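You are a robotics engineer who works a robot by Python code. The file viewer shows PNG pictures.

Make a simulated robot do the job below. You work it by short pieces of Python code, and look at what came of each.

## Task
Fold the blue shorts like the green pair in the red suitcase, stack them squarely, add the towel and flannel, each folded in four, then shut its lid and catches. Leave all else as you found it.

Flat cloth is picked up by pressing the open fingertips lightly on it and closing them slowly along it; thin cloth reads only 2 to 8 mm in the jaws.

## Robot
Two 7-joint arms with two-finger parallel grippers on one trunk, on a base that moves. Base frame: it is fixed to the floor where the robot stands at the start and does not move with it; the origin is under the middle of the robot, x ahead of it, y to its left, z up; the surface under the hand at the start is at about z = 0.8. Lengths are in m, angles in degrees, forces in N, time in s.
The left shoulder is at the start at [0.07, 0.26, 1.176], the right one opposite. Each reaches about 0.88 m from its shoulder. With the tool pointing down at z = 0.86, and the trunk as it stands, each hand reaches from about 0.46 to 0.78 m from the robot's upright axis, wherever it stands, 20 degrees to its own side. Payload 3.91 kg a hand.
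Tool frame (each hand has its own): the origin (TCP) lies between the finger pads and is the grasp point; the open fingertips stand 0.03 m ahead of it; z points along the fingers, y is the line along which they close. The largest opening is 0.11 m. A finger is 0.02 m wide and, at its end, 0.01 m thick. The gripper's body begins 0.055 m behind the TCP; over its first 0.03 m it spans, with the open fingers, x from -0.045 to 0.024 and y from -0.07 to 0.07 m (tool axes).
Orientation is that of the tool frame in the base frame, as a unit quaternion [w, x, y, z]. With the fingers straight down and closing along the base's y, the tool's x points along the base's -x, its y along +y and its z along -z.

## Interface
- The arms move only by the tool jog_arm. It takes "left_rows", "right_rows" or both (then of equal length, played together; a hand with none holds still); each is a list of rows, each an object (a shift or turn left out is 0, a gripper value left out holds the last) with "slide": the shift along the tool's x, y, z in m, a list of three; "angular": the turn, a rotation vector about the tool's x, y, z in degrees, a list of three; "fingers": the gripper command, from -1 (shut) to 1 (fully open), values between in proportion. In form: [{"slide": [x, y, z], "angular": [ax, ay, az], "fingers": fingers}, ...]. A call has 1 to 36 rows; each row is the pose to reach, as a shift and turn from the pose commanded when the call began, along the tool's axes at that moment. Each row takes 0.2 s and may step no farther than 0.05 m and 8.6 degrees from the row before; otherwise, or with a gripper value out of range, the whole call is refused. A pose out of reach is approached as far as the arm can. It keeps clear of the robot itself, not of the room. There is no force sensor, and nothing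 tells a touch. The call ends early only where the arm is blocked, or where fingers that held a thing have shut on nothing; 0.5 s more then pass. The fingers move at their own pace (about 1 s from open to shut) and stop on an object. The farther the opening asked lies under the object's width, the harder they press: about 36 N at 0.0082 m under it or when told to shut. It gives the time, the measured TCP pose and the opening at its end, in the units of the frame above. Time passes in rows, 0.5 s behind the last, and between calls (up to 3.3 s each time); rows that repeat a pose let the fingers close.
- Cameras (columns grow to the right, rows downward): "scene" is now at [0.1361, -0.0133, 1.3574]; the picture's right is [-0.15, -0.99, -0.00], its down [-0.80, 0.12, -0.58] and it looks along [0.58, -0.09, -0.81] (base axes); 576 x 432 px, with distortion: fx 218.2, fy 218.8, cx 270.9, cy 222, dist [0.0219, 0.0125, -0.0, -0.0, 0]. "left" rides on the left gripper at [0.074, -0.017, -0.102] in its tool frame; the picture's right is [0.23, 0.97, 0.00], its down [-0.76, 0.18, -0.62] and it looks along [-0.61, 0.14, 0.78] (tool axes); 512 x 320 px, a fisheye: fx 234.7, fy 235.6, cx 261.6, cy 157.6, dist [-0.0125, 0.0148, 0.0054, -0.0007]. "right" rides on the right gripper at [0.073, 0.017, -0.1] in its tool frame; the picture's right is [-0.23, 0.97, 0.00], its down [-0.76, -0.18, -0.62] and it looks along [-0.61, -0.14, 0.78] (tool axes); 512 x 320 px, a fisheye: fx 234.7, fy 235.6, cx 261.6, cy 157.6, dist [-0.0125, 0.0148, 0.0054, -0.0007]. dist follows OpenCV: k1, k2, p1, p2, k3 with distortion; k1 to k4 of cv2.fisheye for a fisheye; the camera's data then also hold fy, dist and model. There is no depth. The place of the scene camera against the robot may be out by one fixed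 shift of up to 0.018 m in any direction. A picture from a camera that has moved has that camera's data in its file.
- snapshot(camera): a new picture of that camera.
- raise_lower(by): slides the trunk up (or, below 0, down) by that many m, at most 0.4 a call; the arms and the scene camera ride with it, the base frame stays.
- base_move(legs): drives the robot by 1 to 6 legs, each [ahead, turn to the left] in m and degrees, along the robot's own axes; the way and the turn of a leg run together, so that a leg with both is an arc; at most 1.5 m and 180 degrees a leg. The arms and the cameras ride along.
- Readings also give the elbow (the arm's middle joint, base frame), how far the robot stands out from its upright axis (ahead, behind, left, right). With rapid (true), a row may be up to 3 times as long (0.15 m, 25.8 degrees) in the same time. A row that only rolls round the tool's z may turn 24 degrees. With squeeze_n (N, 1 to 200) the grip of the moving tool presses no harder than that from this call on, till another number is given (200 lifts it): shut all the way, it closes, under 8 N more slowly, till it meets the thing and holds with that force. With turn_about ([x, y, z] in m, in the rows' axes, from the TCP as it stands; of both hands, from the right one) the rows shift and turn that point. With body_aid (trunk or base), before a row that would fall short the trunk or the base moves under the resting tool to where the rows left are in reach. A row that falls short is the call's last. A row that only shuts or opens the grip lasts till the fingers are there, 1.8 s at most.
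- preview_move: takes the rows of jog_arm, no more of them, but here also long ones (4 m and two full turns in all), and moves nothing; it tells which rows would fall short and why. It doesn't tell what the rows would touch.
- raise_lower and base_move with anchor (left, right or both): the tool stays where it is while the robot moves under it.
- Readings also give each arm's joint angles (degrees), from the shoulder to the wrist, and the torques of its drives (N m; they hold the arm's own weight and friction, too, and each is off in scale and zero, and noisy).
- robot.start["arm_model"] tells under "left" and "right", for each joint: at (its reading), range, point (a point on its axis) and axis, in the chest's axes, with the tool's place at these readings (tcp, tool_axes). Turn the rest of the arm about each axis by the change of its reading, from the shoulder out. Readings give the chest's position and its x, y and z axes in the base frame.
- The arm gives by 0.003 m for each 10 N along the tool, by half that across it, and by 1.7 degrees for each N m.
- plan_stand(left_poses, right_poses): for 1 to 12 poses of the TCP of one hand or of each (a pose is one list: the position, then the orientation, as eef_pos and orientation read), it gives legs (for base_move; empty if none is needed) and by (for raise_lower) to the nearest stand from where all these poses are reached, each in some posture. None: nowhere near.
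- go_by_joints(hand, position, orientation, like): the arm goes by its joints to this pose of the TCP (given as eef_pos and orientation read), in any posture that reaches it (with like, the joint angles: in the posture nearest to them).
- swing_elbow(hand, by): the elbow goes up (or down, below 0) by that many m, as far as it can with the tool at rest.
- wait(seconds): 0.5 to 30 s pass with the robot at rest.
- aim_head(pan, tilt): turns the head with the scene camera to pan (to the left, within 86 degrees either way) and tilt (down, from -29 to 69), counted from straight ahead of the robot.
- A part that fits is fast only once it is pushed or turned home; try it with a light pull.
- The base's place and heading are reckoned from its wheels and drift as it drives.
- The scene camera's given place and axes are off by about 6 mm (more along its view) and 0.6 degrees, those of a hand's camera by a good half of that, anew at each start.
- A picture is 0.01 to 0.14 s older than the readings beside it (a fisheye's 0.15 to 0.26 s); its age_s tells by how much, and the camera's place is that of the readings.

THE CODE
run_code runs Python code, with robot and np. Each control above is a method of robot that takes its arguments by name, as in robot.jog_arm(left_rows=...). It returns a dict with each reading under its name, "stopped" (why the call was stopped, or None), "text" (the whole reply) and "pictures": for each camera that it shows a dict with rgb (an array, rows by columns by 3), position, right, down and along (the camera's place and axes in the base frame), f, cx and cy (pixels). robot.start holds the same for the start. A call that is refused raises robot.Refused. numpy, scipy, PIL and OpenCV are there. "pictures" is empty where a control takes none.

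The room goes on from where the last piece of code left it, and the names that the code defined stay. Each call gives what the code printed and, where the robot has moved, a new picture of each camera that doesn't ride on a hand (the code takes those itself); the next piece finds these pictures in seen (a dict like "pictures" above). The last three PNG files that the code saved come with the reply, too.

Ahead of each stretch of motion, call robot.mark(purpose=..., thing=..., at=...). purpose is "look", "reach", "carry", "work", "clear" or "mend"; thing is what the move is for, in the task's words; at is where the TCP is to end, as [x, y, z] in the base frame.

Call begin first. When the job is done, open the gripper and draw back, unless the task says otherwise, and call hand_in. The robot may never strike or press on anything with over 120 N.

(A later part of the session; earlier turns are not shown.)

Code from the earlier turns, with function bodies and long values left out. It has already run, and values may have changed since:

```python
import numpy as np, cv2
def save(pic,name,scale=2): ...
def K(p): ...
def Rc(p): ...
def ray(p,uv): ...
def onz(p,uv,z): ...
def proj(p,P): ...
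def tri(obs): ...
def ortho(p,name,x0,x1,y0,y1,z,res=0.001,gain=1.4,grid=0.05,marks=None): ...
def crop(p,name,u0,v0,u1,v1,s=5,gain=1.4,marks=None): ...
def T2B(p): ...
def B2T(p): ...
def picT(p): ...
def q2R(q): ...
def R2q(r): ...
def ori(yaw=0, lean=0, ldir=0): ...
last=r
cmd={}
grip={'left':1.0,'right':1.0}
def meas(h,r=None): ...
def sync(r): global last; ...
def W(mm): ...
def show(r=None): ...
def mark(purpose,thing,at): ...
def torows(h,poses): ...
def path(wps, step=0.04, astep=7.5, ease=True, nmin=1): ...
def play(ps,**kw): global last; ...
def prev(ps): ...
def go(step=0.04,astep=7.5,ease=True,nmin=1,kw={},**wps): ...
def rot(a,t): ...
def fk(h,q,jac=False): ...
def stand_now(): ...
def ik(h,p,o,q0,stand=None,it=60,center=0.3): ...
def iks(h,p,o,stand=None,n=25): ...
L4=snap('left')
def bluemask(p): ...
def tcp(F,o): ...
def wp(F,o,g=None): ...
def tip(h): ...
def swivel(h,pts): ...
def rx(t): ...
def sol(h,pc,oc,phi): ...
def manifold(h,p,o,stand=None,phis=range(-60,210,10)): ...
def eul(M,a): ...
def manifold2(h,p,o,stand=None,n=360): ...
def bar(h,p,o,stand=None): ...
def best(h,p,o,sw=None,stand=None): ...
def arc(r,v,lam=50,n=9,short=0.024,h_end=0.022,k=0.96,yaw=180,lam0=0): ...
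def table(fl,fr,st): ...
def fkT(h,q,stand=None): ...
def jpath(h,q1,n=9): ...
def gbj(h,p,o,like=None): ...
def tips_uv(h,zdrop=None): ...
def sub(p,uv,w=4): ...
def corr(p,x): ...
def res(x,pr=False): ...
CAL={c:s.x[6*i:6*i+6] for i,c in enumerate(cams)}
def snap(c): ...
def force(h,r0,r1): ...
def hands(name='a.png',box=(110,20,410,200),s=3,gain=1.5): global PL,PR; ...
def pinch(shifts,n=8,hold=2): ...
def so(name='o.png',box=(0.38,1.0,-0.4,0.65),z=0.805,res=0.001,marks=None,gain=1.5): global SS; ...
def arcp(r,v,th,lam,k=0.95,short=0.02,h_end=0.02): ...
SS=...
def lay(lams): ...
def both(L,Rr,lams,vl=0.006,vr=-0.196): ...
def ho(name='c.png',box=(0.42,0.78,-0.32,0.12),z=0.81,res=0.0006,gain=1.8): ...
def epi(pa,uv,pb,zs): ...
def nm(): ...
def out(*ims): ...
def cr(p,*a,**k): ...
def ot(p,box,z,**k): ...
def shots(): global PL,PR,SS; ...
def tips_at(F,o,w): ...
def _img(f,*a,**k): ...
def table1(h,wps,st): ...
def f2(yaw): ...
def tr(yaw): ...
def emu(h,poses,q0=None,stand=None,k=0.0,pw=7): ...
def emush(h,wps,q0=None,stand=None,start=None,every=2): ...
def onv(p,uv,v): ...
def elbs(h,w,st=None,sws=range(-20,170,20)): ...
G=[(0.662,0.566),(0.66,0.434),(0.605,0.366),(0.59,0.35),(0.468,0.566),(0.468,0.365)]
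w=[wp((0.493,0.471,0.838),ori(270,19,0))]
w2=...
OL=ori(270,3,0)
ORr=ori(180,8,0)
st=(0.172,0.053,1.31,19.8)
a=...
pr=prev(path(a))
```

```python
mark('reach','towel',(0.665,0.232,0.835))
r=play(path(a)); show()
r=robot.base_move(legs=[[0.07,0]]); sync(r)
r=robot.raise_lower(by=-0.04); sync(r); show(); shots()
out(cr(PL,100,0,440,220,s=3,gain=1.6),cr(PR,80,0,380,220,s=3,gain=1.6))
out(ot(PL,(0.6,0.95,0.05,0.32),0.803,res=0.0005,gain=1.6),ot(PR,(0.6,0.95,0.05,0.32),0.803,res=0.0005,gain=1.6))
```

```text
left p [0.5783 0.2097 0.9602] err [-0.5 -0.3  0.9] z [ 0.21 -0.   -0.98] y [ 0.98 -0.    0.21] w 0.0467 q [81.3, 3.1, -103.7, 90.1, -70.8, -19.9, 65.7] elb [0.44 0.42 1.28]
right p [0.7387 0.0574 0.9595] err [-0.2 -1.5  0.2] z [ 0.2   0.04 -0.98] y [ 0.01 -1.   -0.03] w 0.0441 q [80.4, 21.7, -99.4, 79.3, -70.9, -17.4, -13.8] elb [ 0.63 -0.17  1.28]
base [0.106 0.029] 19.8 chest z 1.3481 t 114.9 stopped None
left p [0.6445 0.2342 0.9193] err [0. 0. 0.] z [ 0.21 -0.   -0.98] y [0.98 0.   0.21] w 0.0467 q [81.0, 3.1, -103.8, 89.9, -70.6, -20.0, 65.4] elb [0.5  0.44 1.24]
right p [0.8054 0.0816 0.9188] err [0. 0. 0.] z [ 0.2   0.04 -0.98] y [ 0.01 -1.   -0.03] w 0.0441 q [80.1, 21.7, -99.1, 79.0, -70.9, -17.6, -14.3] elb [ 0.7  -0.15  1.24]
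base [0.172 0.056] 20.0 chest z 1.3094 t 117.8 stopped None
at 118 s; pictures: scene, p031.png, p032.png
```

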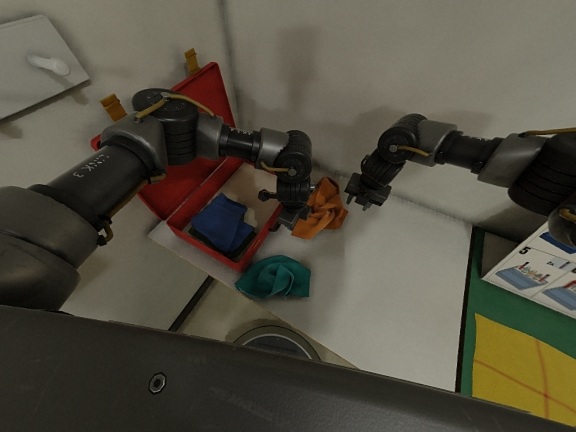

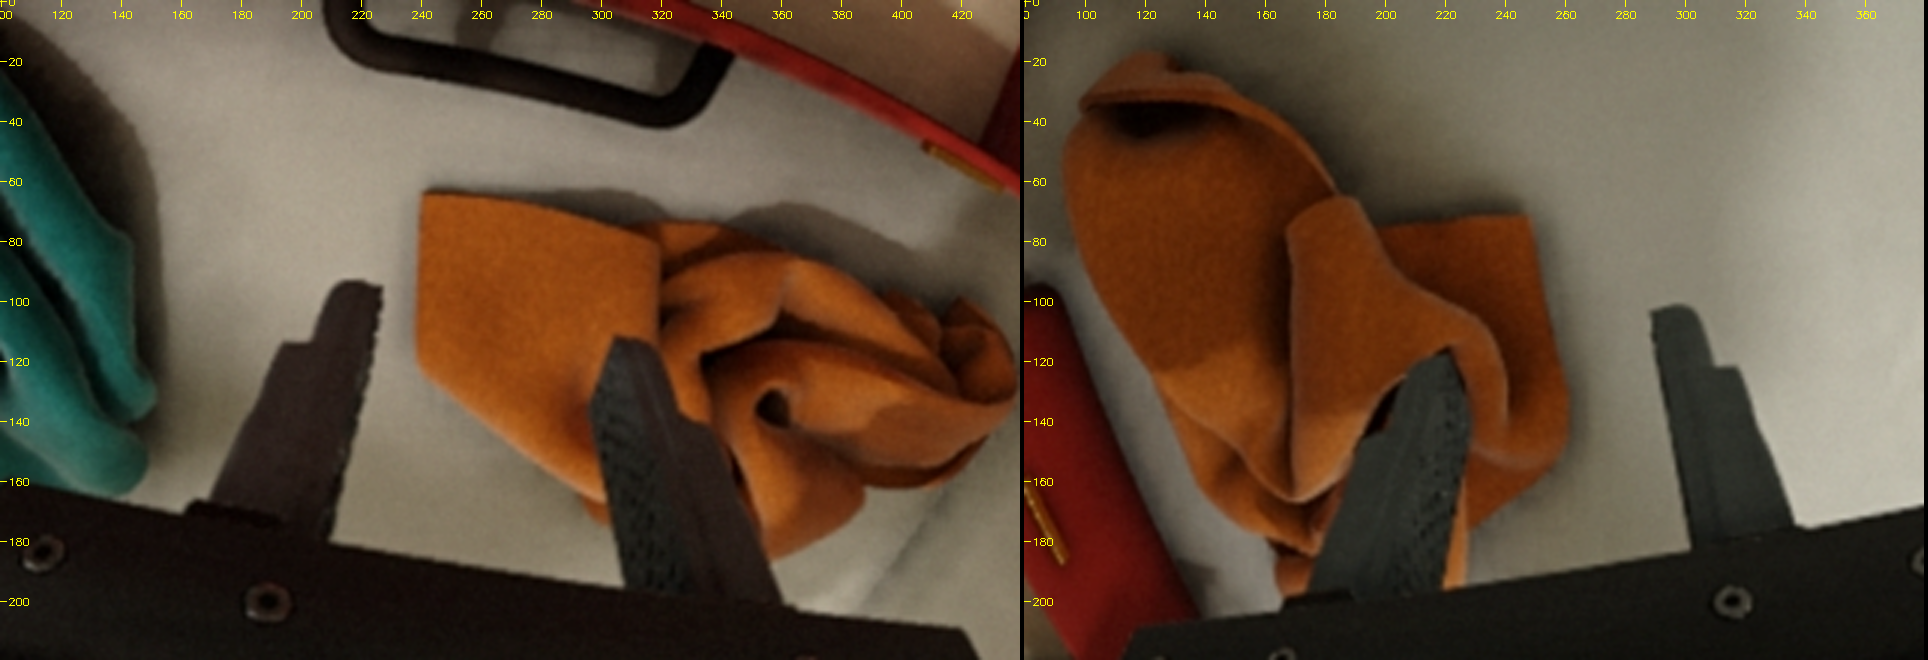

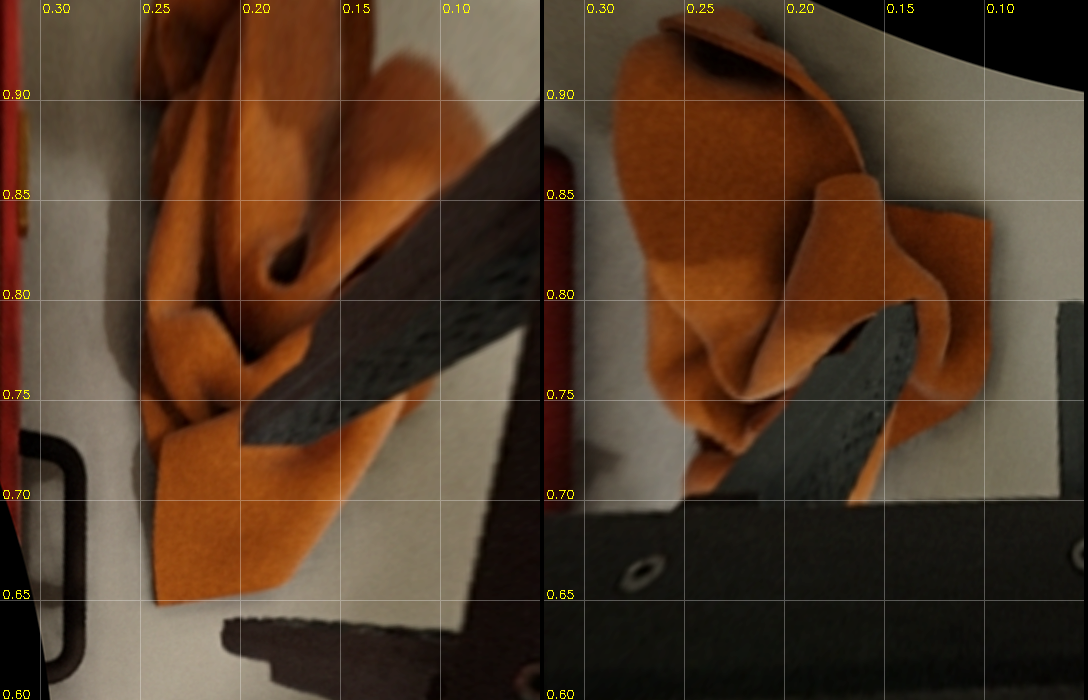

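```python
OL=ori(270,3,0); ORr=ori(180,8.5,20)
w={'left':[wp((0.662,0.229,0.83),OL,W(43)),wp((0.666,0.228,0.8005),OL)],'right':[wp((0.825,0.106,0.83),ORr,W(38)),wp((0.828,0.111,0.802),ORr)]}
ps=path(w,step=0.02); pr=prev(ps); r0=last
if 'every row' in pr['text']:
    r=play(ps); show(); print(force('left',r0,r),force('right',r0,r),tip('left'),tip('right'))
    P1=snap('left'); P2=snap('right'); out(cr(P1,150,20,380,190,s=4,gain=1.8),cr(P2,150,20,380,190,s=4,gain=1.8))
```

```text
6 rows: every row is in reach
left p [0.6633 0.2273 0.8327] err [-1.1 -0.7  2.2] z [ 0.06 -0.   -1.  ] y [ 1.   -0.    0.06] w 0.0429 q [72.9, -5.1, -108.4, 62.5, -65.1, -9.9, 48.5] elb [0.5  0.39 1.19]
right p [0.8227 0.1089 0.8378] err [-1.2 -0.6  6.1] z [ 0.14  0.06 -0.99] y [ 0.   -1.   -0.06] w 0.038 q [72.7, 12.6, -101.9, 54.5, -60.8, -10.3, -28.1] elb [ 0.68 -0.09  1.19]
base [0.172 0.056] 20.0 chest z 1.3096 t 119.7 stopped None
[ 0.8 -0.   3.3] [-2.4 -0.2 13. ] [0.66508609 0.22722092 0.80275284] [0.82690737 0.11063133 0.80815276]
at 120 s; pictures: scene, p033.png
```

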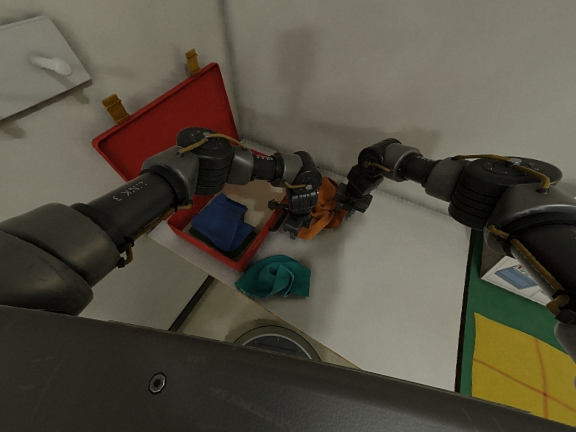

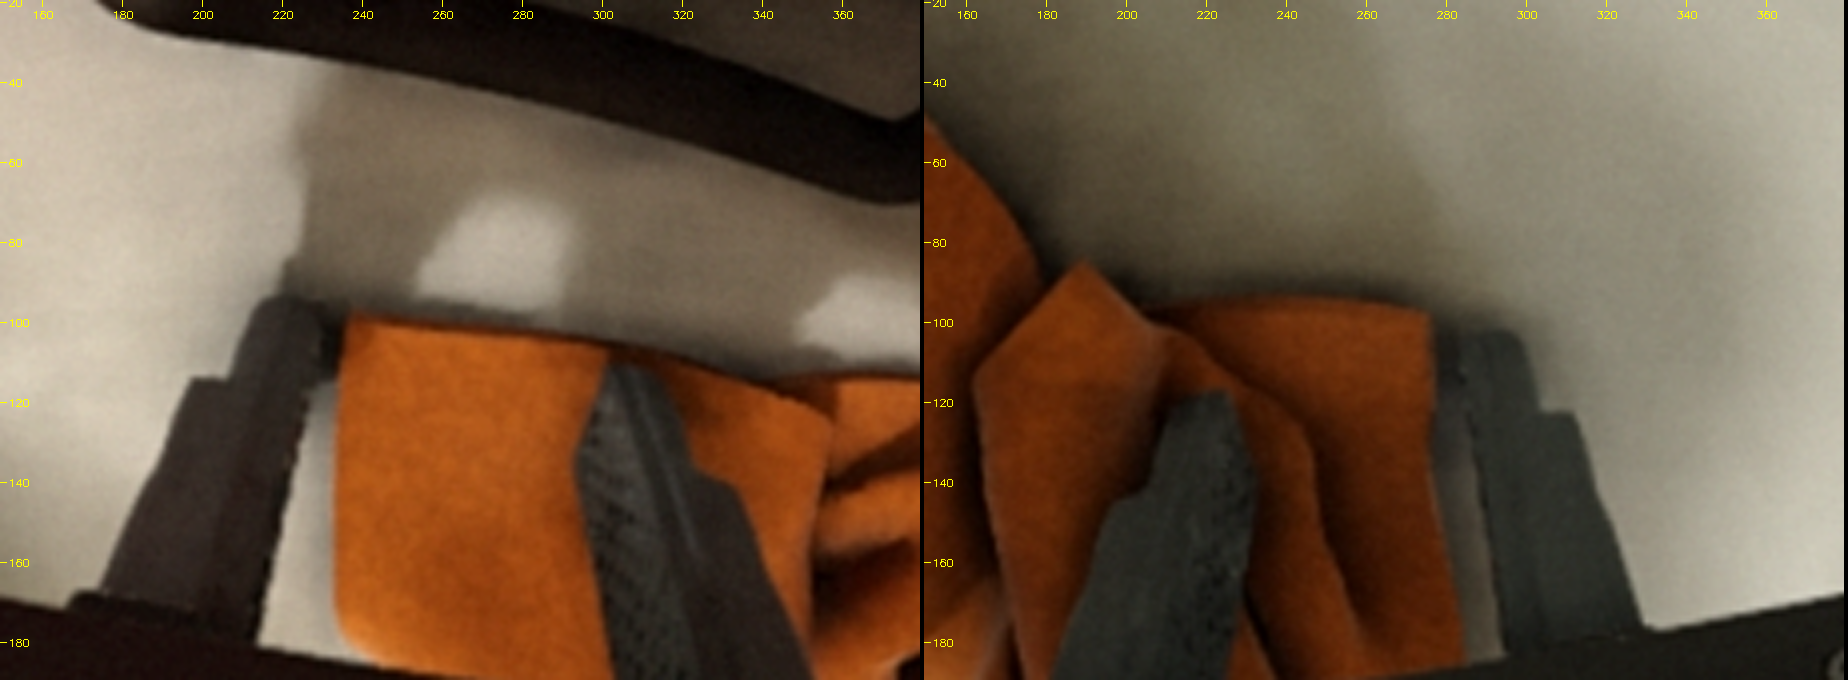

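```python
mark('mend','towel',tcp((0.828,0.111,0.802),ORr))
r=go(right=[wp((0.829,0.105,0.832),ORr),wp((0.83,0.086,0.832),ORr),wp((0.83,0.085,0.8085),ORr),wp((0.83,0.110,0.8075),ORr),wp((0.83,0.110,0.8022),ORr)],step=0.014); show(); print(tip('right'))
P2=snap('right'); out(cr(P2,150,20,380,190,s=4,gain=1.8))
```

```text
left p [0.6643 0.2271 0.8328] err [-0.1 -0.9  2.3] z [ 0.05 -0.   -1.  ] y [ 1.   -0.    0.05] w 0.0429 q [73.0, -5.3, -108.3, 62.3, -65.4, -9.7, 48.4] elb [0.51 0.39 1.19]
right p [0.8247 0.1084 0.8335] err [-1.2 -0.1  1.6] z [ 0.14  0.05 -0.99] y [ 0.   -1.   -0.05] w 0.0384 q [72.3, 12.0, -101.7, 53.1, -61.1, -10.4, -28.9] elb [ 0.68 -0.09  1.19]
base [0.172 0.056] 20.0 chest z 1.3095 t 121.7 stopped None
[0.8288561  0.10979218 0.80382717]
at 122 s; pictures: scene, p034.png
```

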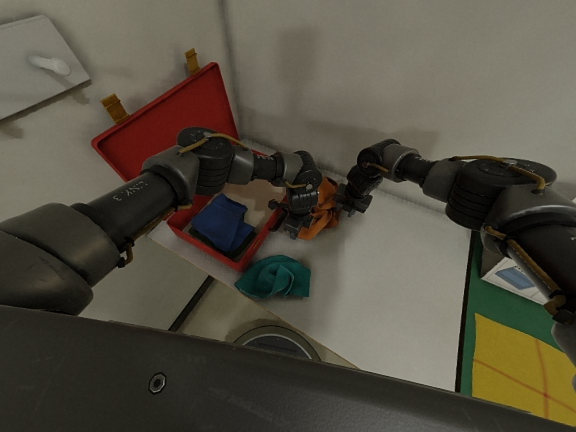

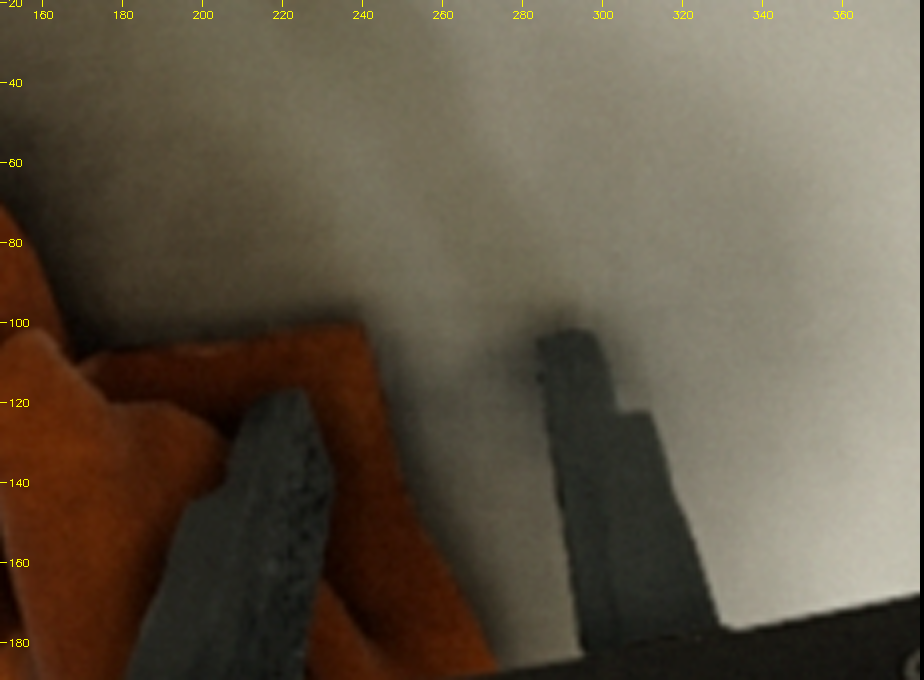

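```python
mark('reach','towel',tcp((0.835,0.04,0.802),ORr))
p,o=cmd['left']; g0=grip['left']; n=7
pl=[(p+np.array([0.019,0,0.001])*t,o,g0+(-1-g0)*t) for t in np.arange(1,n+1)/n]; pl+=[pl[-1]]*2
p,o=cmd['right']; pr_=[(p+np.array([0.008,-0.075,0])*t,o,grip['right']) for t in [0.07,0.2,0.35,0.5,0.65,0.8,0.93,1,1]]
r=play({'left':pl,'right':pr_}); show(); shots()
out(cr(PL,150,20,380,190,s=4,gain=1.8),cr(PR,80,20,380,190,s=3,gain=1.8))
out(ot(PR,(0.7,0.95,-0.03,0.25),0.803,res=0.0005,gain=1.6))
```

```text
left p [0.6829 0.2272 0.8337] err [-0.6 -0.8  2.2] z [ 0.05  0.   -1.  ] y [ 1.   -0.    0.05] w 0.008 q [73.2, -8.1, -109.1, 54.8, -65.1, -6.2, 44.4] elb [0.51 0.37 1.19]
right p [0.8322 0.0331 0.8334] err [-1.6 -0.3  1.5] z [ 0.14  0.05 -0.99] y [ 0.   -1.   -0.05] w 0.0384 q [72.1, 23.4, -101.2, 63.8, -59.8, -12.3, -30.4] elb [ 0.69 -0.16  1.19]
base [0.172 0.056] 20.0 chest z 1.3095 t 123.7 stopped None
at 124 s; pictures: scene, p035.png, p036.png
```

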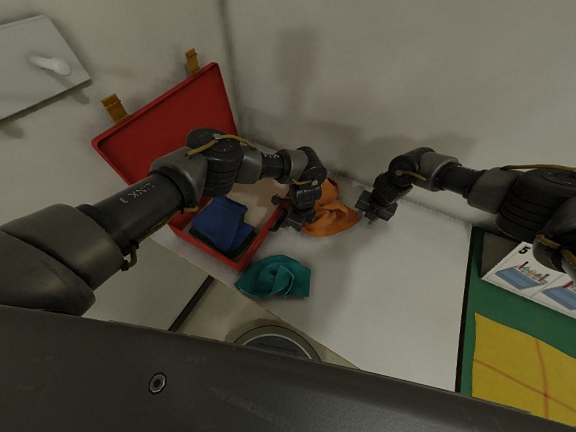

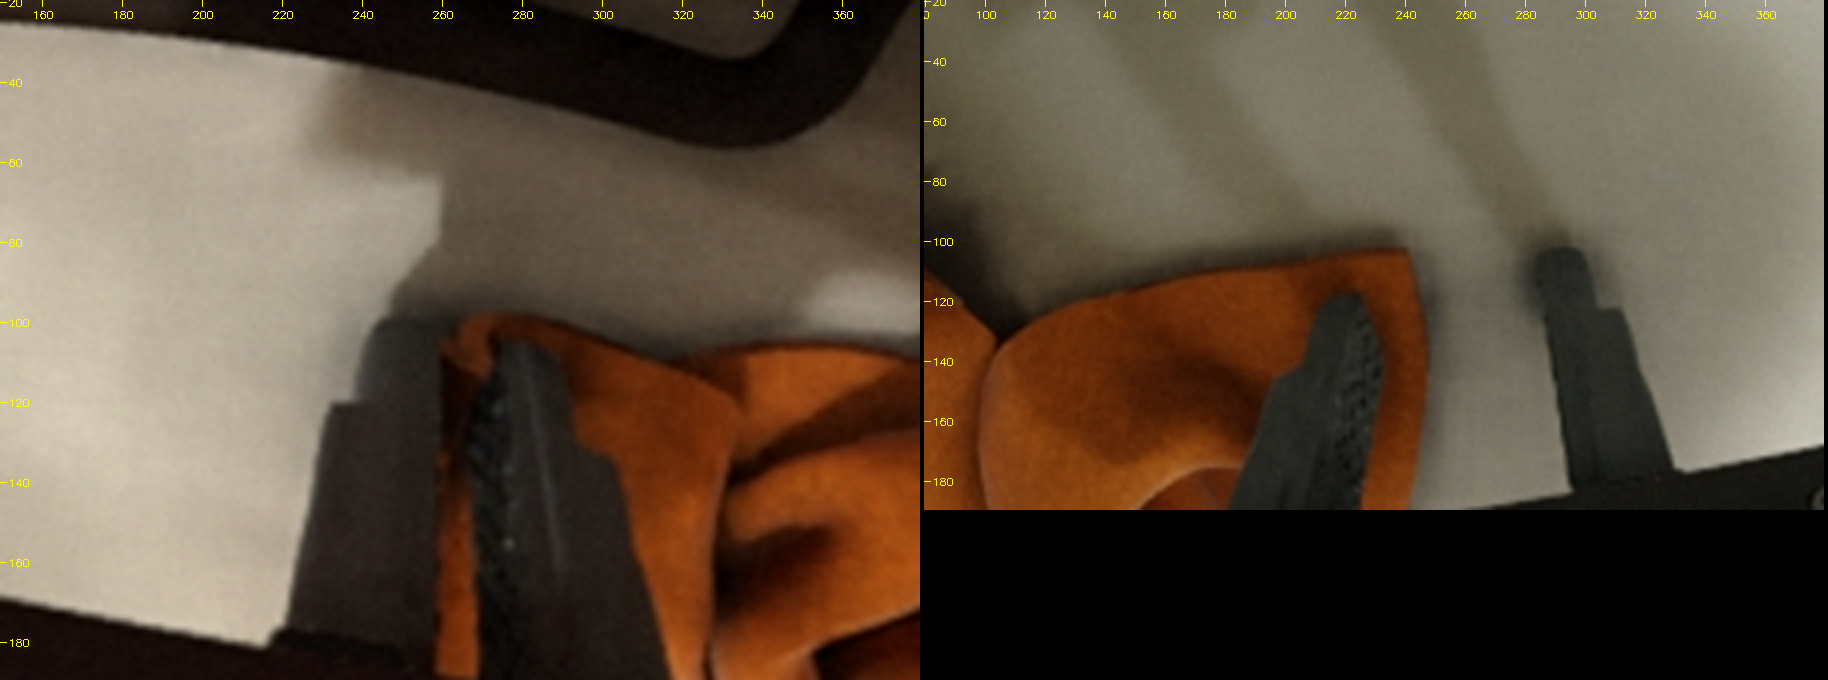

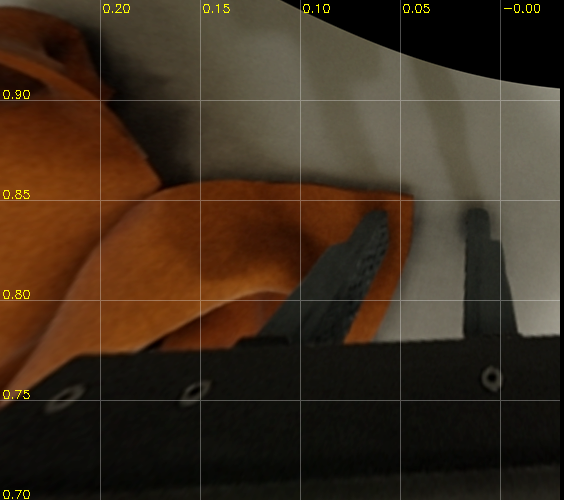

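```python
r=go(right=[wp((0.839,0.037,0.822),ORr,W(43)),wp((0.84,0.061,0.822),ORr),wp((0.84,0.061,0.8022),ORr)],step=0.014); print(tip('right'))
P2=snap('right')
r=pinch({'right':(0,0.019,0.001)},n=7); show(); shots()
out(cr(P2,150,20,380,190,s=4,gain=1.8),cr(PR,150,20,380,190,s=4,gain=1.8))
```

```text
[0.83859554 0.06112359 0.80343868]
left p [0.6831 0.2272 0.8337] err [-0.3 -0.8  2.2] z [ 0.05  0.   -1.  ] y [ 1.   -0.    0.05] w 0.008 q [73.2, -8.1, -109.1, 54.8, -65.0, -6.2, 44.4] elb [0.51 0.37 1.19]
right p [0.8345 0.0784 0.8345] err [-1.3 -0.1  1.6] z [ 0.14  0.05 -0.99] y [ 0.   -1.   -0.05] w 0.0065 q [72.2, 16.2, -100.9, 55.6, -60.8, -10.6, -30.8] elb [ 0.68 -0.12  1.19]
base [0.172 0.056] 20.0 chest z 1.3094 t 127.4 stopped None
at 127 s; pictures: scene, p037.png
```

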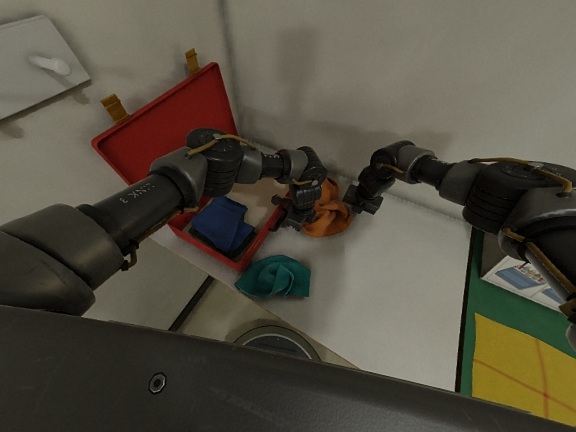

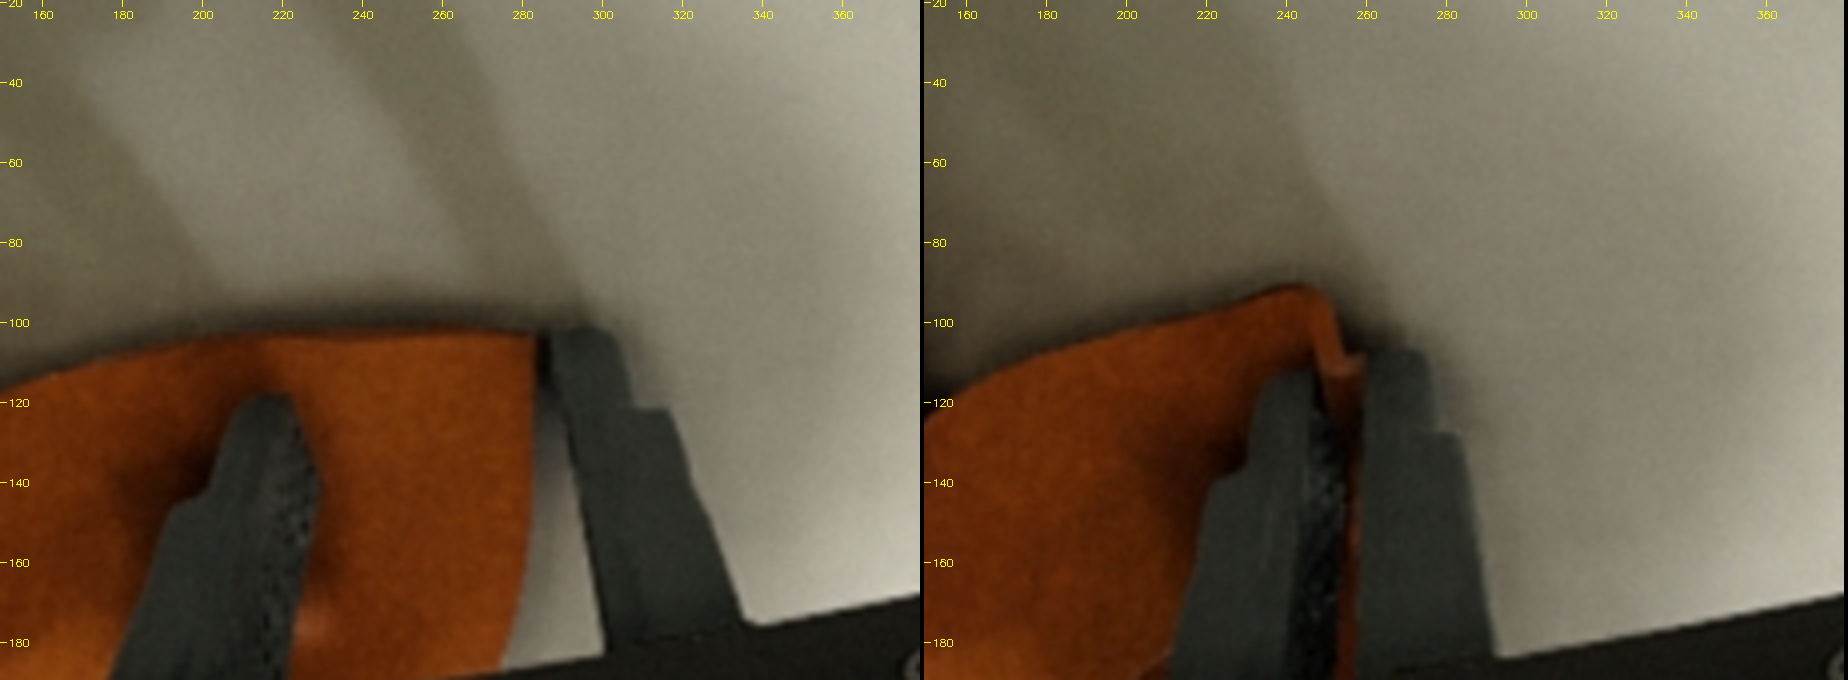

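```python
w={'left':[wp((0.683,0.215,0.87),ori(274,10,0)),wp((0.68,0.185,0.96),ori(280,24,5)),wp((0.68,0.165,1.03),ori(282,34,10))],
   'right':[wp((0.825,0.055,0.87),ori(160,12,15)),wp((0.78,-0.02,0.96),ori(125,24,15)),wp((0.745,-0.07,1.03),ori(105,34,15))]}
ps=path(w,step=0.03); pr=prev(ps); q=emush('left',w['left'],every=4); q=emush('right',w['right'],every=4)
if 'every row' in pr['text']:
    mark('work','towel',w['right'][-1][0])
    r=play(ps); show(); shots()
    out(cr(PL,60,0,460,220,s=2,gain=1.6),cr(PR,60,0,460,220,s=2,gain=1.6)); out(cr(SS,260,120,460,310,s=5,gain=1.7))
```

```text
12 rows: every row is in reach
[0.68 0.22 0.85] [  75.   -6. -107.   62.  -66.  -10.   49.] elb [0.51 0.38 1.2 ] w5 [0.67 0.23 1.12] err 0.000
[0.67 0.18 1.  ] [  88.   -5. -100.   95.  -79.  -29.   90.] elb [0.52 0.39 1.29] w5 [0.59 0.17 1.25] err 0.000
[0.66 0.16 1.05] [  96.  -10. -101.  101.  -84.  -30.  105.] elb [0.52 0.36 1.34] w5 [0.55 0.13 1.29] err 0.000
[0.83 0.07 0.85] [ 73.  18. -99.  60. -62. -13. -26.] elb [ 0.69 -0.13  1.2 ] w5 [0.81 0.05 1.11] err 0.000
[0.8  0.03 0.93] [ 76.  33. -90.  90. -73. -26.  16.] elb [ 0.69 -0.22  1.23] w5 [ 0.77 -0.    1.19] err 0.000
[ 0.76 -0.03  1.  ] [ 80.  45. -89. 119. -81. -34.  60.] elb [ 0.68 -0.3   1.26] w5 [ 0.69 -0.06  1.25] err 0.000
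[ 0.73 -0.07  1.05] [  93.   50. -100.  137.  -84.  -38.   92.] elb [ 0.67 -0.33  1.32] w5 [ 0.63 -0.1   1.29] err 0.002
left p [0.663  0.1622 1.0549] err [-0.5  0.1  0. ] z [ 0.55  0.1  -0.83] y [0.81 0.18 0.56] w 0.0042 q [104.5, -12.4, -111.1, 103.6, -72.6, -24.5, 108.7] elb [0.52 0.34 1.39]
right p [ 0.7285 -0.0739  1.0554] err [-0.3  0.4  0.5] z [ 0.54  0.14 -0.83] y [-0.8  -0.22 -0.56] w 0.0065 q [106.0, 47.2, -118.5, 137.1, -71.7, -38.4, 91.6] elb [ 0.67 -0.32  1.37]
base [0.172 0.056] 20.0 chest z 1.3071 t 130.3 stopped None
at 131 s; pictures: scene, p038.png, p039.png
```

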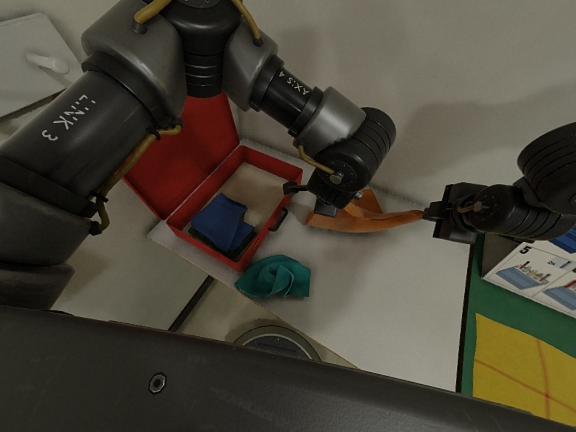

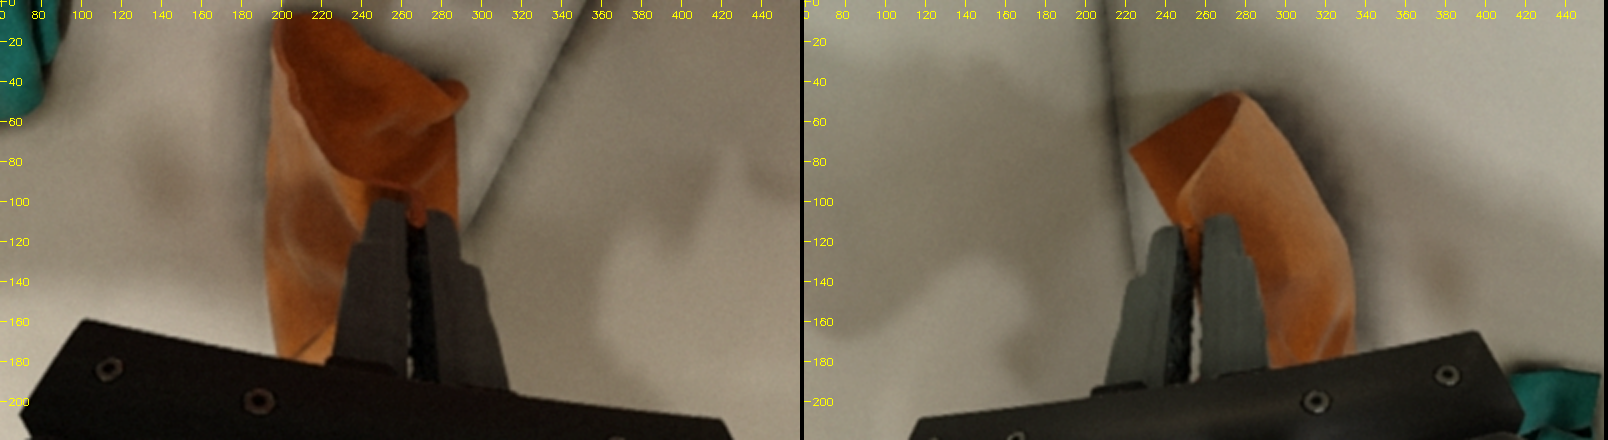

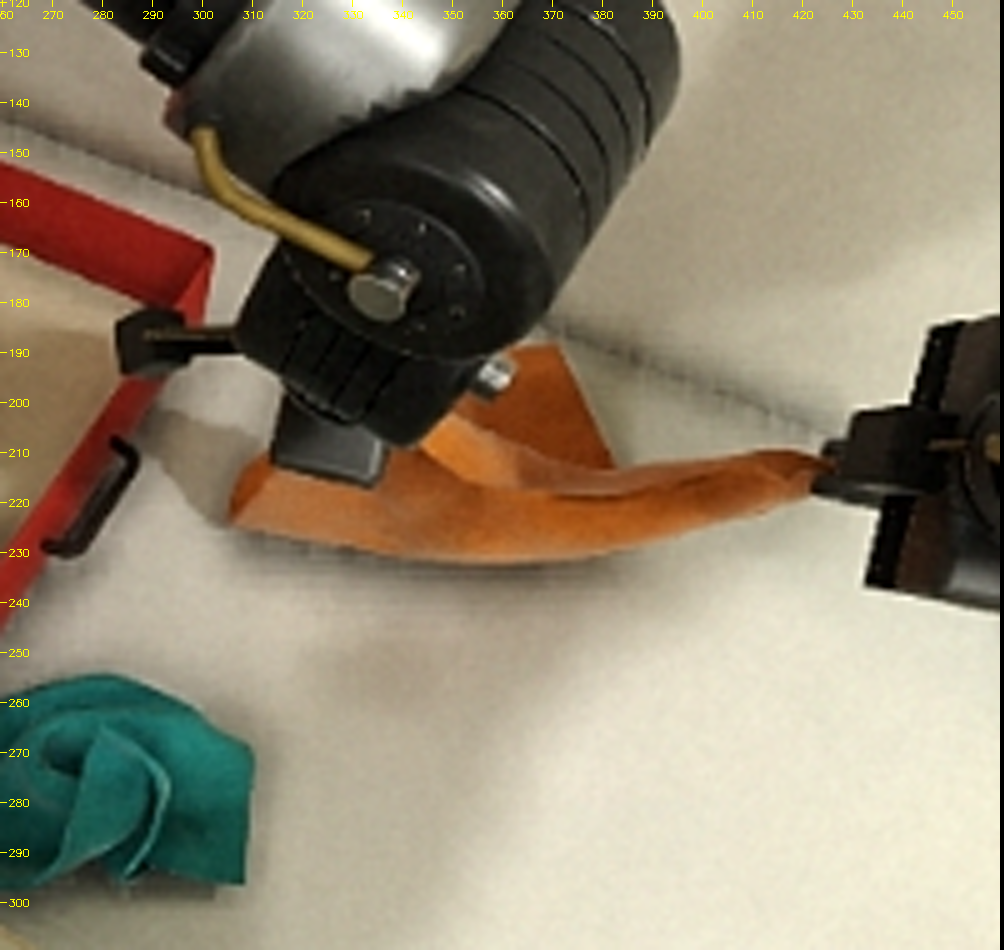

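```python
def onplane(p,uv,A,B):
    n=np.cross(np.array(B)-np.array(A),[0,0,1.]); d=ray(p,uv); t=((np.array(A)-p['position'])@n)/(d@n); return p['position']+d*t[:,None]
A,B=tip('left'),tip('right'); print(A,B,np.linalg.norm(A-B),proj(SS,[A,B]).round(1))
E=onplane(SS,[(351,203),(360,210),(372,213),(385,213.5),(400,211.5),(412,210)],A,B); print(E.round(3))
print('corner',onz(SS,[(370.5,189)],0.803),onz(PR,[(221.5,75)],0.803))
print('left side',tri([(SS,(305.5,222)),(PL,(203,8))]),'right side',tri([(SS,(390,228)),(PR,(277,45))]))
out(cr(PL,170,0,330,200,s=5,gain=1.8),cr(PR,200,20,360,200,s=5,gain=1.8))
```

```text
[0.67951625 0.16505943 1.03002595] [ 0.74470017 -0.0695978   1.03050607] 0.24354299991977418 [[327.7 195.5]
 [429.1 214.4]]
[[ 0.696  0.104  1.018]
 [ 0.704  0.075  0.997]
 [ 0.713  0.045  0.994]
 [ 0.721  0.016  1.002]
 [ 0.728 -0.01   1.021]
 [ 0.734 -0.031  1.035]]
corner [[0.98747087 0.05849554 0.803     ]] [[0.99377116 0.05669793 0.803     ]]
left side (array([0.69934828, 0.21139154, 0.83430538]), [0.0, 0.0]) right side (array([ 0.83949982, -0.04740092,  0.82318852]), [0.0092, 0.0092])
at 131 s; pictures: p040.png
```

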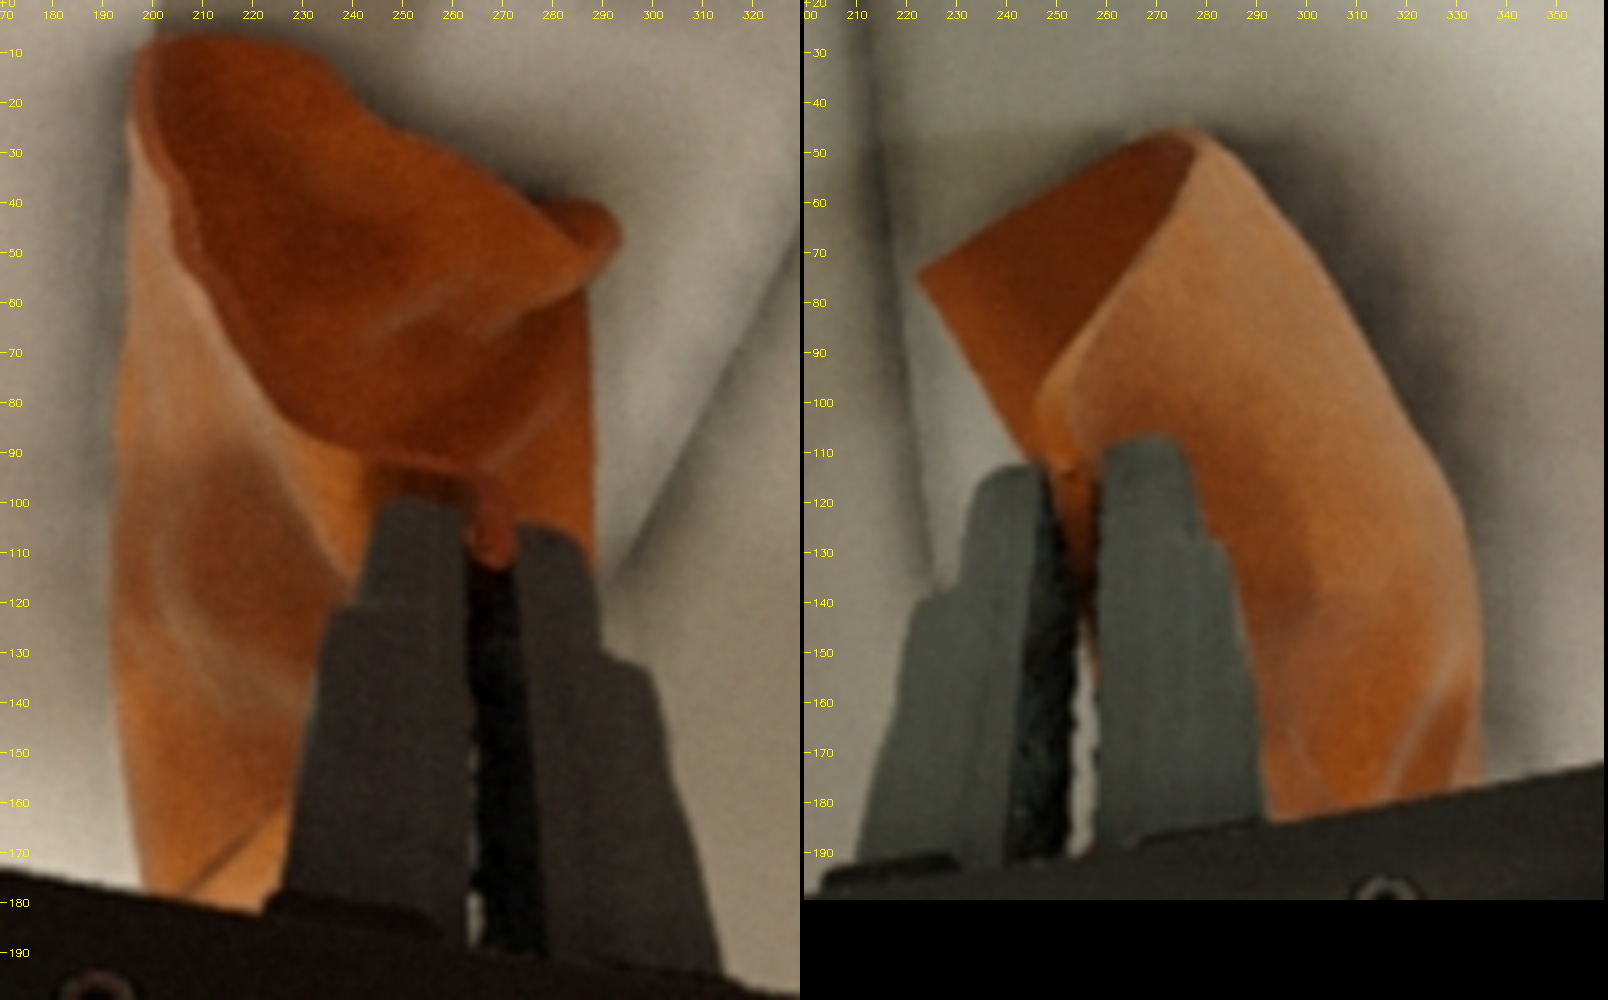

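```python
mark('work','towel',(0.55,-0.10,1.27))
r=robot.base_move(legs=[[-0.13,-25]],anchor='both'); sync(r); show()
r=robot.raise_lower(by=0.115); sync(r); show()
shots(); out(cr(SS,180,100,420,300,s=4,gain=1.7))
for h,w in (('left',wp((0.58,0.03,1.26),ori(270,80,0))),('right',wp((0.58,-0.235,1.26),ori(90,80,0)))):
    print(h,swivel(h,fk(h,last[h+'_joint angles'])[2])); elbs(h,cmd[h]); elbs(h,w)
```

```text
left p [0.6643 0.1669 1.0547] err [0. 0. 0.] z [ 0.55  0.09 -0.83] y [0.81 0.18 0.55] w 0.0042 q [104.7, 16.9, -118.4, 103.9, -69.6, -25.1, 103.2] elb [0.5  0.35 1.39]
right p [ 0.7296 -0.0689  1.0546] err [0. 0. 0.] z [ 0.54  0.14 -0.83] y [-0.8  -0.22 -0.56] w 0.0065 q [96.3, 10.9, -108.3, 78.3, -51.7, -15.8, 46.4] elb [ 0.46 -0.3   1.34]
base [0.045 0.04 ] -4.9 chest z 1.3078 t 135.9 stopped None
left p [0.6647 0.1667 1.1693] err [0. 0. 0.] z [ 0.55  0.09 -0.83] y [0.81 0.18 0.56] w 0.0042 q [104.8, 16.9, -118.5, 103.9, -69.6, -25.1, 103.3] elb [0.5  0.35 1.5 ]
right p [ 0.7301 -0.0692  1.169 ] err [0. 0. 0.] z [ 0.54  0.14 -0.83] y [-0.8  -0.22 -0.56] w 0.0065 q [96.4, 10.9, -108.6, 78.3, -51.5, -15.7, 46.6] elb [ 0.46 -0.3   1.46]
base [0.045 0.04 ] -4.9 chest z 1.4221 t 138.1 stopped None
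left 125.214710932773
[0.66 0.17 1.17]  0:(0.36 0.23 1.12)m2 20:(0.38 0.30 1.13)m4 40:(0.39 0.33 1.14)m4 60:(0.42 0.36 1.18)m1 120:(0.50 0.35 1.50)m14 140:(0.49 0.31 1.55)m12
[0.55 0.03 1.27] 
right 116.20727189893923
[ 0.73 -0.07  1.17]  0:(0.40 -0.18 1.21)m11 20:(0.37 -0.15 1.18)m9 40:(0.44 -0.27 1.28)m1 60:(0.45 -0.30 1.33)m8 80:(0.46 -0.31 1.37)m16 100:(0.46 -0.31 1.42)m24 120:(0.46 -0.30 1.46)m33 140:(0.46 -0.27 1.50)m21 160:(0.45 -0.23 1.54)m4
[ 0.55 -0.24  1.27]  -20:(0.20 -0.20 1.06)m2 0:(0.17 -0.25 1.05)m3 20:(0.17 -0.29 1.06)m3 40:(0.20 -0.35 1.08)m2 60:(0.25 -0.39 1.12)m1 80:(0.34 -0.50 1.34)m1 100:(0.36 -0.49 1.42)m2 120:(0.39 -0.45 1.50)m2
at 139 s; pictures: scene, p041.png
```

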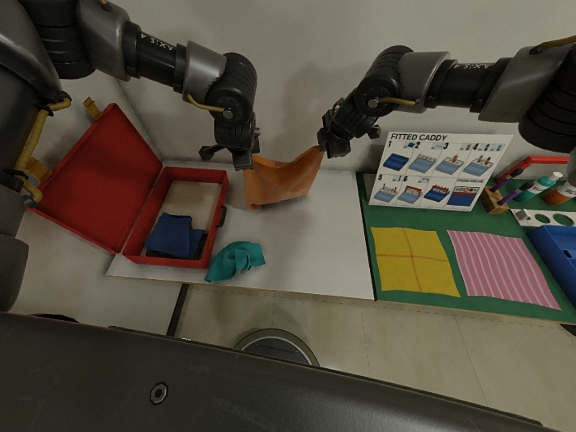

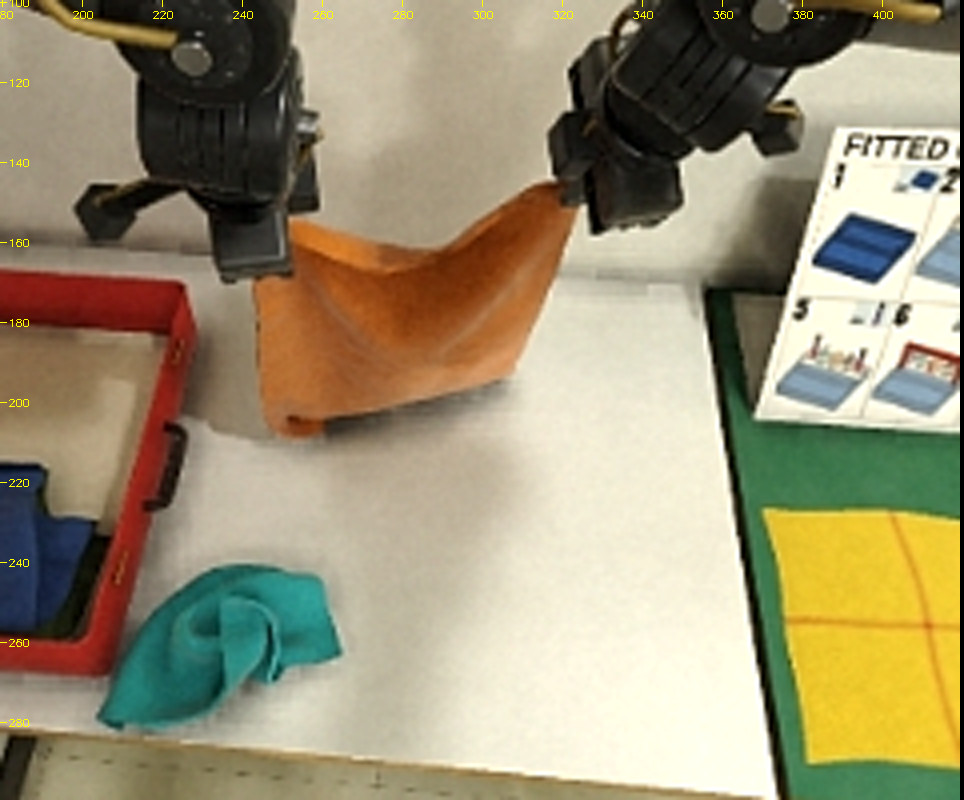

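```python
show()
print('bin',onz(corr(L4,CAL['left']),[(418,125)],0.0).round(2),onz(corr(L4,CAL['left']),[(440,166)],0.3).round(2))
def pair(u,z,lean,vl=0.03,vr=-0.235): return wp((u,vl,z),ori(270,lean,0)),wp((u,vr,z),ori(90,lean,0))
def tab2(L,st):
    print(st); print(' '*19+'-60   0        90       180')
    for a in L:
        l,r_=pair(*a); print('%.2f %.3f lean %2d '%a[:3],bar('left',l[0],l[1],st),'|',bar('right',r_[0],r_[1],st))
tab2([(0.72,1.235,45),(0.72,1.235,60),(0.72,1.235,75),(0.66,1.235,60),(0.66,1.235,75),(0.60,1.235,75)],(0.045,0.04,1.422,-4.9))
for st in [(-0.10,0.04,1.422,-10),(-0.14,0.04,1.422,-10)]:
    tab2([(0.50,1.235,45),(0.50,1.235,65),(0.52,1.19,60),(0.62,1.10,55),(0.72,1.0,55),(0.62,0.91,52),(0.53,0.835,50)],st)
```

```text
left p [0.6647 0.1667 1.1693] err [0. 0. 0.] z [ 0.55  0.09 -0.83] y [0.81 0.18 0.56] w 0.0042 q [104.8, 16.9, -118.5, 103.9, -69.6, -25.1, 103.3] elb [0.5  0.35 1.5 ]
right p [ 0.7301 -0.0692  1.169 ] err [0. 0. 0.] z [ 0.54  0.14 -0.83] y [-0.8  -0.22 -0.56] w 0.0065 q [96.4, 10.9, -108.6, 78.3, -51.5, -15.7, 46.6] elb [ 0.46 -0.3   1.46]
base [0.045 0.04 ] -4.9 chest z 1.4221 t 138.1 stopped None
bin [[-0.41  0.46  0.  ]] [[-0.44  0.52  0.3 ]]
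(0.045, 0.04, 1.422, -4.9)
                   -60   0        90       180
0.72 1.235 lean 45  ......123333321..02467510.. | ..124454443.024689841......
0.72 1.235 lean 60  .........45666651..135320.. | .....7622346789999831......
0.72 1.235 lean 75  ........2320.3777762..11... | ...02579999999999972.......
0.66 1.235 lean 60  ........11223332221..0220.. | ...135667762.2.677730......
0.66 1.235 lean 75  ........0..123333333210.... | ...02566666666666661.......
0.60 1.235 lean 75  .................0......... | ..022222222222.2.22.1......
(-0.1, 0.04, 1.422, -10)
                   -60   0        90       180
0.50 1.235 lean 45  ....................15430.. | ...0122222110..247952......
0.50 1.235 lean 65  ........0.0111111110...0... | ....44553024677777751......
0.52 1.190 lean 60  ........122333333221.021... | .....2899888999999851......
0.62 1.100 lean 55  ......12468999987788630.... | ....136899999999999620.....
0.72 1.000 lean 55  ....012346789999998731..... | 1122345567788777778730.....
0.62 0.910 lean 52  .....12356789999999740..... | ..0234678999999999963......
0.53 0.835 lean 50  ....01245678999999963...... | ..0235689999999999962......
(-0.14, 0.04, 1.422, -10)
                   -60   0        90       180
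0.50 1.235 lean 45  .......000000......14542... | ...124444331.034899631.....
0.50 1.235 lean 65  ........123333333321..120.. | .....2799999999999852......
0.52 1.190 lean 60  .........355555553..0320... | ....036999999999999530.....
0.62 1.100 lean 55  ......0346899999999853..... | ....135799999999999730.....
0.72 1.000 lean 55  .........35566665.......... | ...........................
0.62 0.910 lean 52  ....012346678999998730..... | 112234567889999999963......
0.53 0.835 lean 50  ....01234678899999862...... | .01235678999999999953......
at 139 s; pictures: none, as the robot has not moved
```

```python
A=[(0.70,1.24,46),(0.68,1.18,44),(0.59,1.09,36),(0.49,1.0,28)]
B=[(0.49,1.0,28),(0.58,0.92,12),(0.68,0.835,-8)]
tab2(A,stand_now())
for st in [(0.045,0.04,1.27,-4.9),(0.11,0.035,1.30,-4.9),(0.11,0.035,1.30,-12)]: tab2(B,st)
def pw(L,**k):
    P=[pair(*a,**k) for a in L]; return {'left':[p[0] for p in P],'right':[p[1] for p in P]}
w=pw(A[:1],vl=0.03,vr=-0.228); pr=prev(path(w))
w=pw(A,vl=0.03,vr=-0.228); pr=prev(path(w))
```

```text
(np.float64(0.046189944983967474), np.float64(0.04150444533273585), np.float64(1.4221), np.float64(-4.899999999999999))
                   -60   0        90       180
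0.70 1.240 lean 46  ......012222210...0356530.. | ..0234443321..3579931......
0.68 1.180 lean 44  ......1223333221..125652... | ..1235555441.2468985.......
0.59 1.090 lean 36  ......0112222210...05421... | ...134444443..1478830......
0.49 1.000 lean 28  ......01122222110..0320.... | ...0245555551..34642.......
(0.045, 0.04, 1.27, -4.9)
                   -60   0        90       180
0.49 1.000 lean 28  ......................31... | .................1..1......
0.58 0.920 lean 12  .................1467420... | ...............046741......
0.68 0.835 lean -8  ......32................... | .....565...................
(0.11, 0.035, 1.3, -4.9)
                   -60   0        90       180
0.49 1.000 lean 28  ........................... | ...........................
0.58 0.920 lean 12  .................0466530... | ................256.1......
0.68 0.835 lean -8  .....22222.....0135542..... | ....011100.....1246720.....
(0.11, 0.035, 1.3, -12)
                   -60   0        90       180
0.49 1.000 lean 28  ......................1.... | ...........................
0.58 0.920 lean 12  .................036.41.... | ...............035852......
0.68 0.835 lean -8  ....00000......0257741..... | .....5533.........3541.....
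6 rows: every row is in reach
19 rows: every row is in reach
at 143 s; pictures: scene
```

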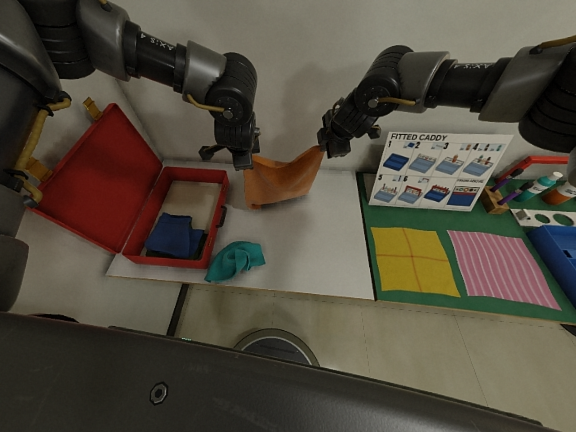

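```python
w={'left':[wp((0.69,0.11,1.215),ori(276,42,5)),pair(0.70,1.243,46,vl=0.03)[0]],'right':[wp((0.722,-0.138,1.215),ori(97,42,7)),pair(0.70,1.243,46,vr=-0.228)[1]]}
ps=path(w,step=0.025); pr=prev(ps)
if 'every row' in pr['text']:
    r=play(ps); r=robot.wait(seconds=0.8); last=r; show(); shots()
    out(cr(SS,230,70,400,240,s=6,gain=1.7),cr(PL,150,0,350,200,s=2,gain=1.6),cr(PR,170,0,370,200,s=2,gain=1.6))
```

```text
9 rows: every row is in reach
left p [0.6781 0.0289 1.2645] err [-0.3 -1.1  0.7] z [ 0.72 -0.   -0.7 ] y [0.7  0.   0.72] w 0.0042 q [113.6, -0.2, -116.3, 96.5, -70.1, -24.5, 101.8] elb [0.49 0.24 1.56]
right p [ 0.6782 -0.2292  1.2655] err [-0.2 -1.2  1.7] z [ 0.72  0.   -0.7 ] y [-0.7   0.   -0.72] w 0.0065 q [106.6, 34.8, -107.0, 107.2, -59.5, -31.2, 63.1] elb [ 0.39 -0.44  1.51]
base [0.045 0.04 ] -4.9 chest z 1.4229 t 150.7 stopped None
at 152 s; pictures: scene, p042.png
```

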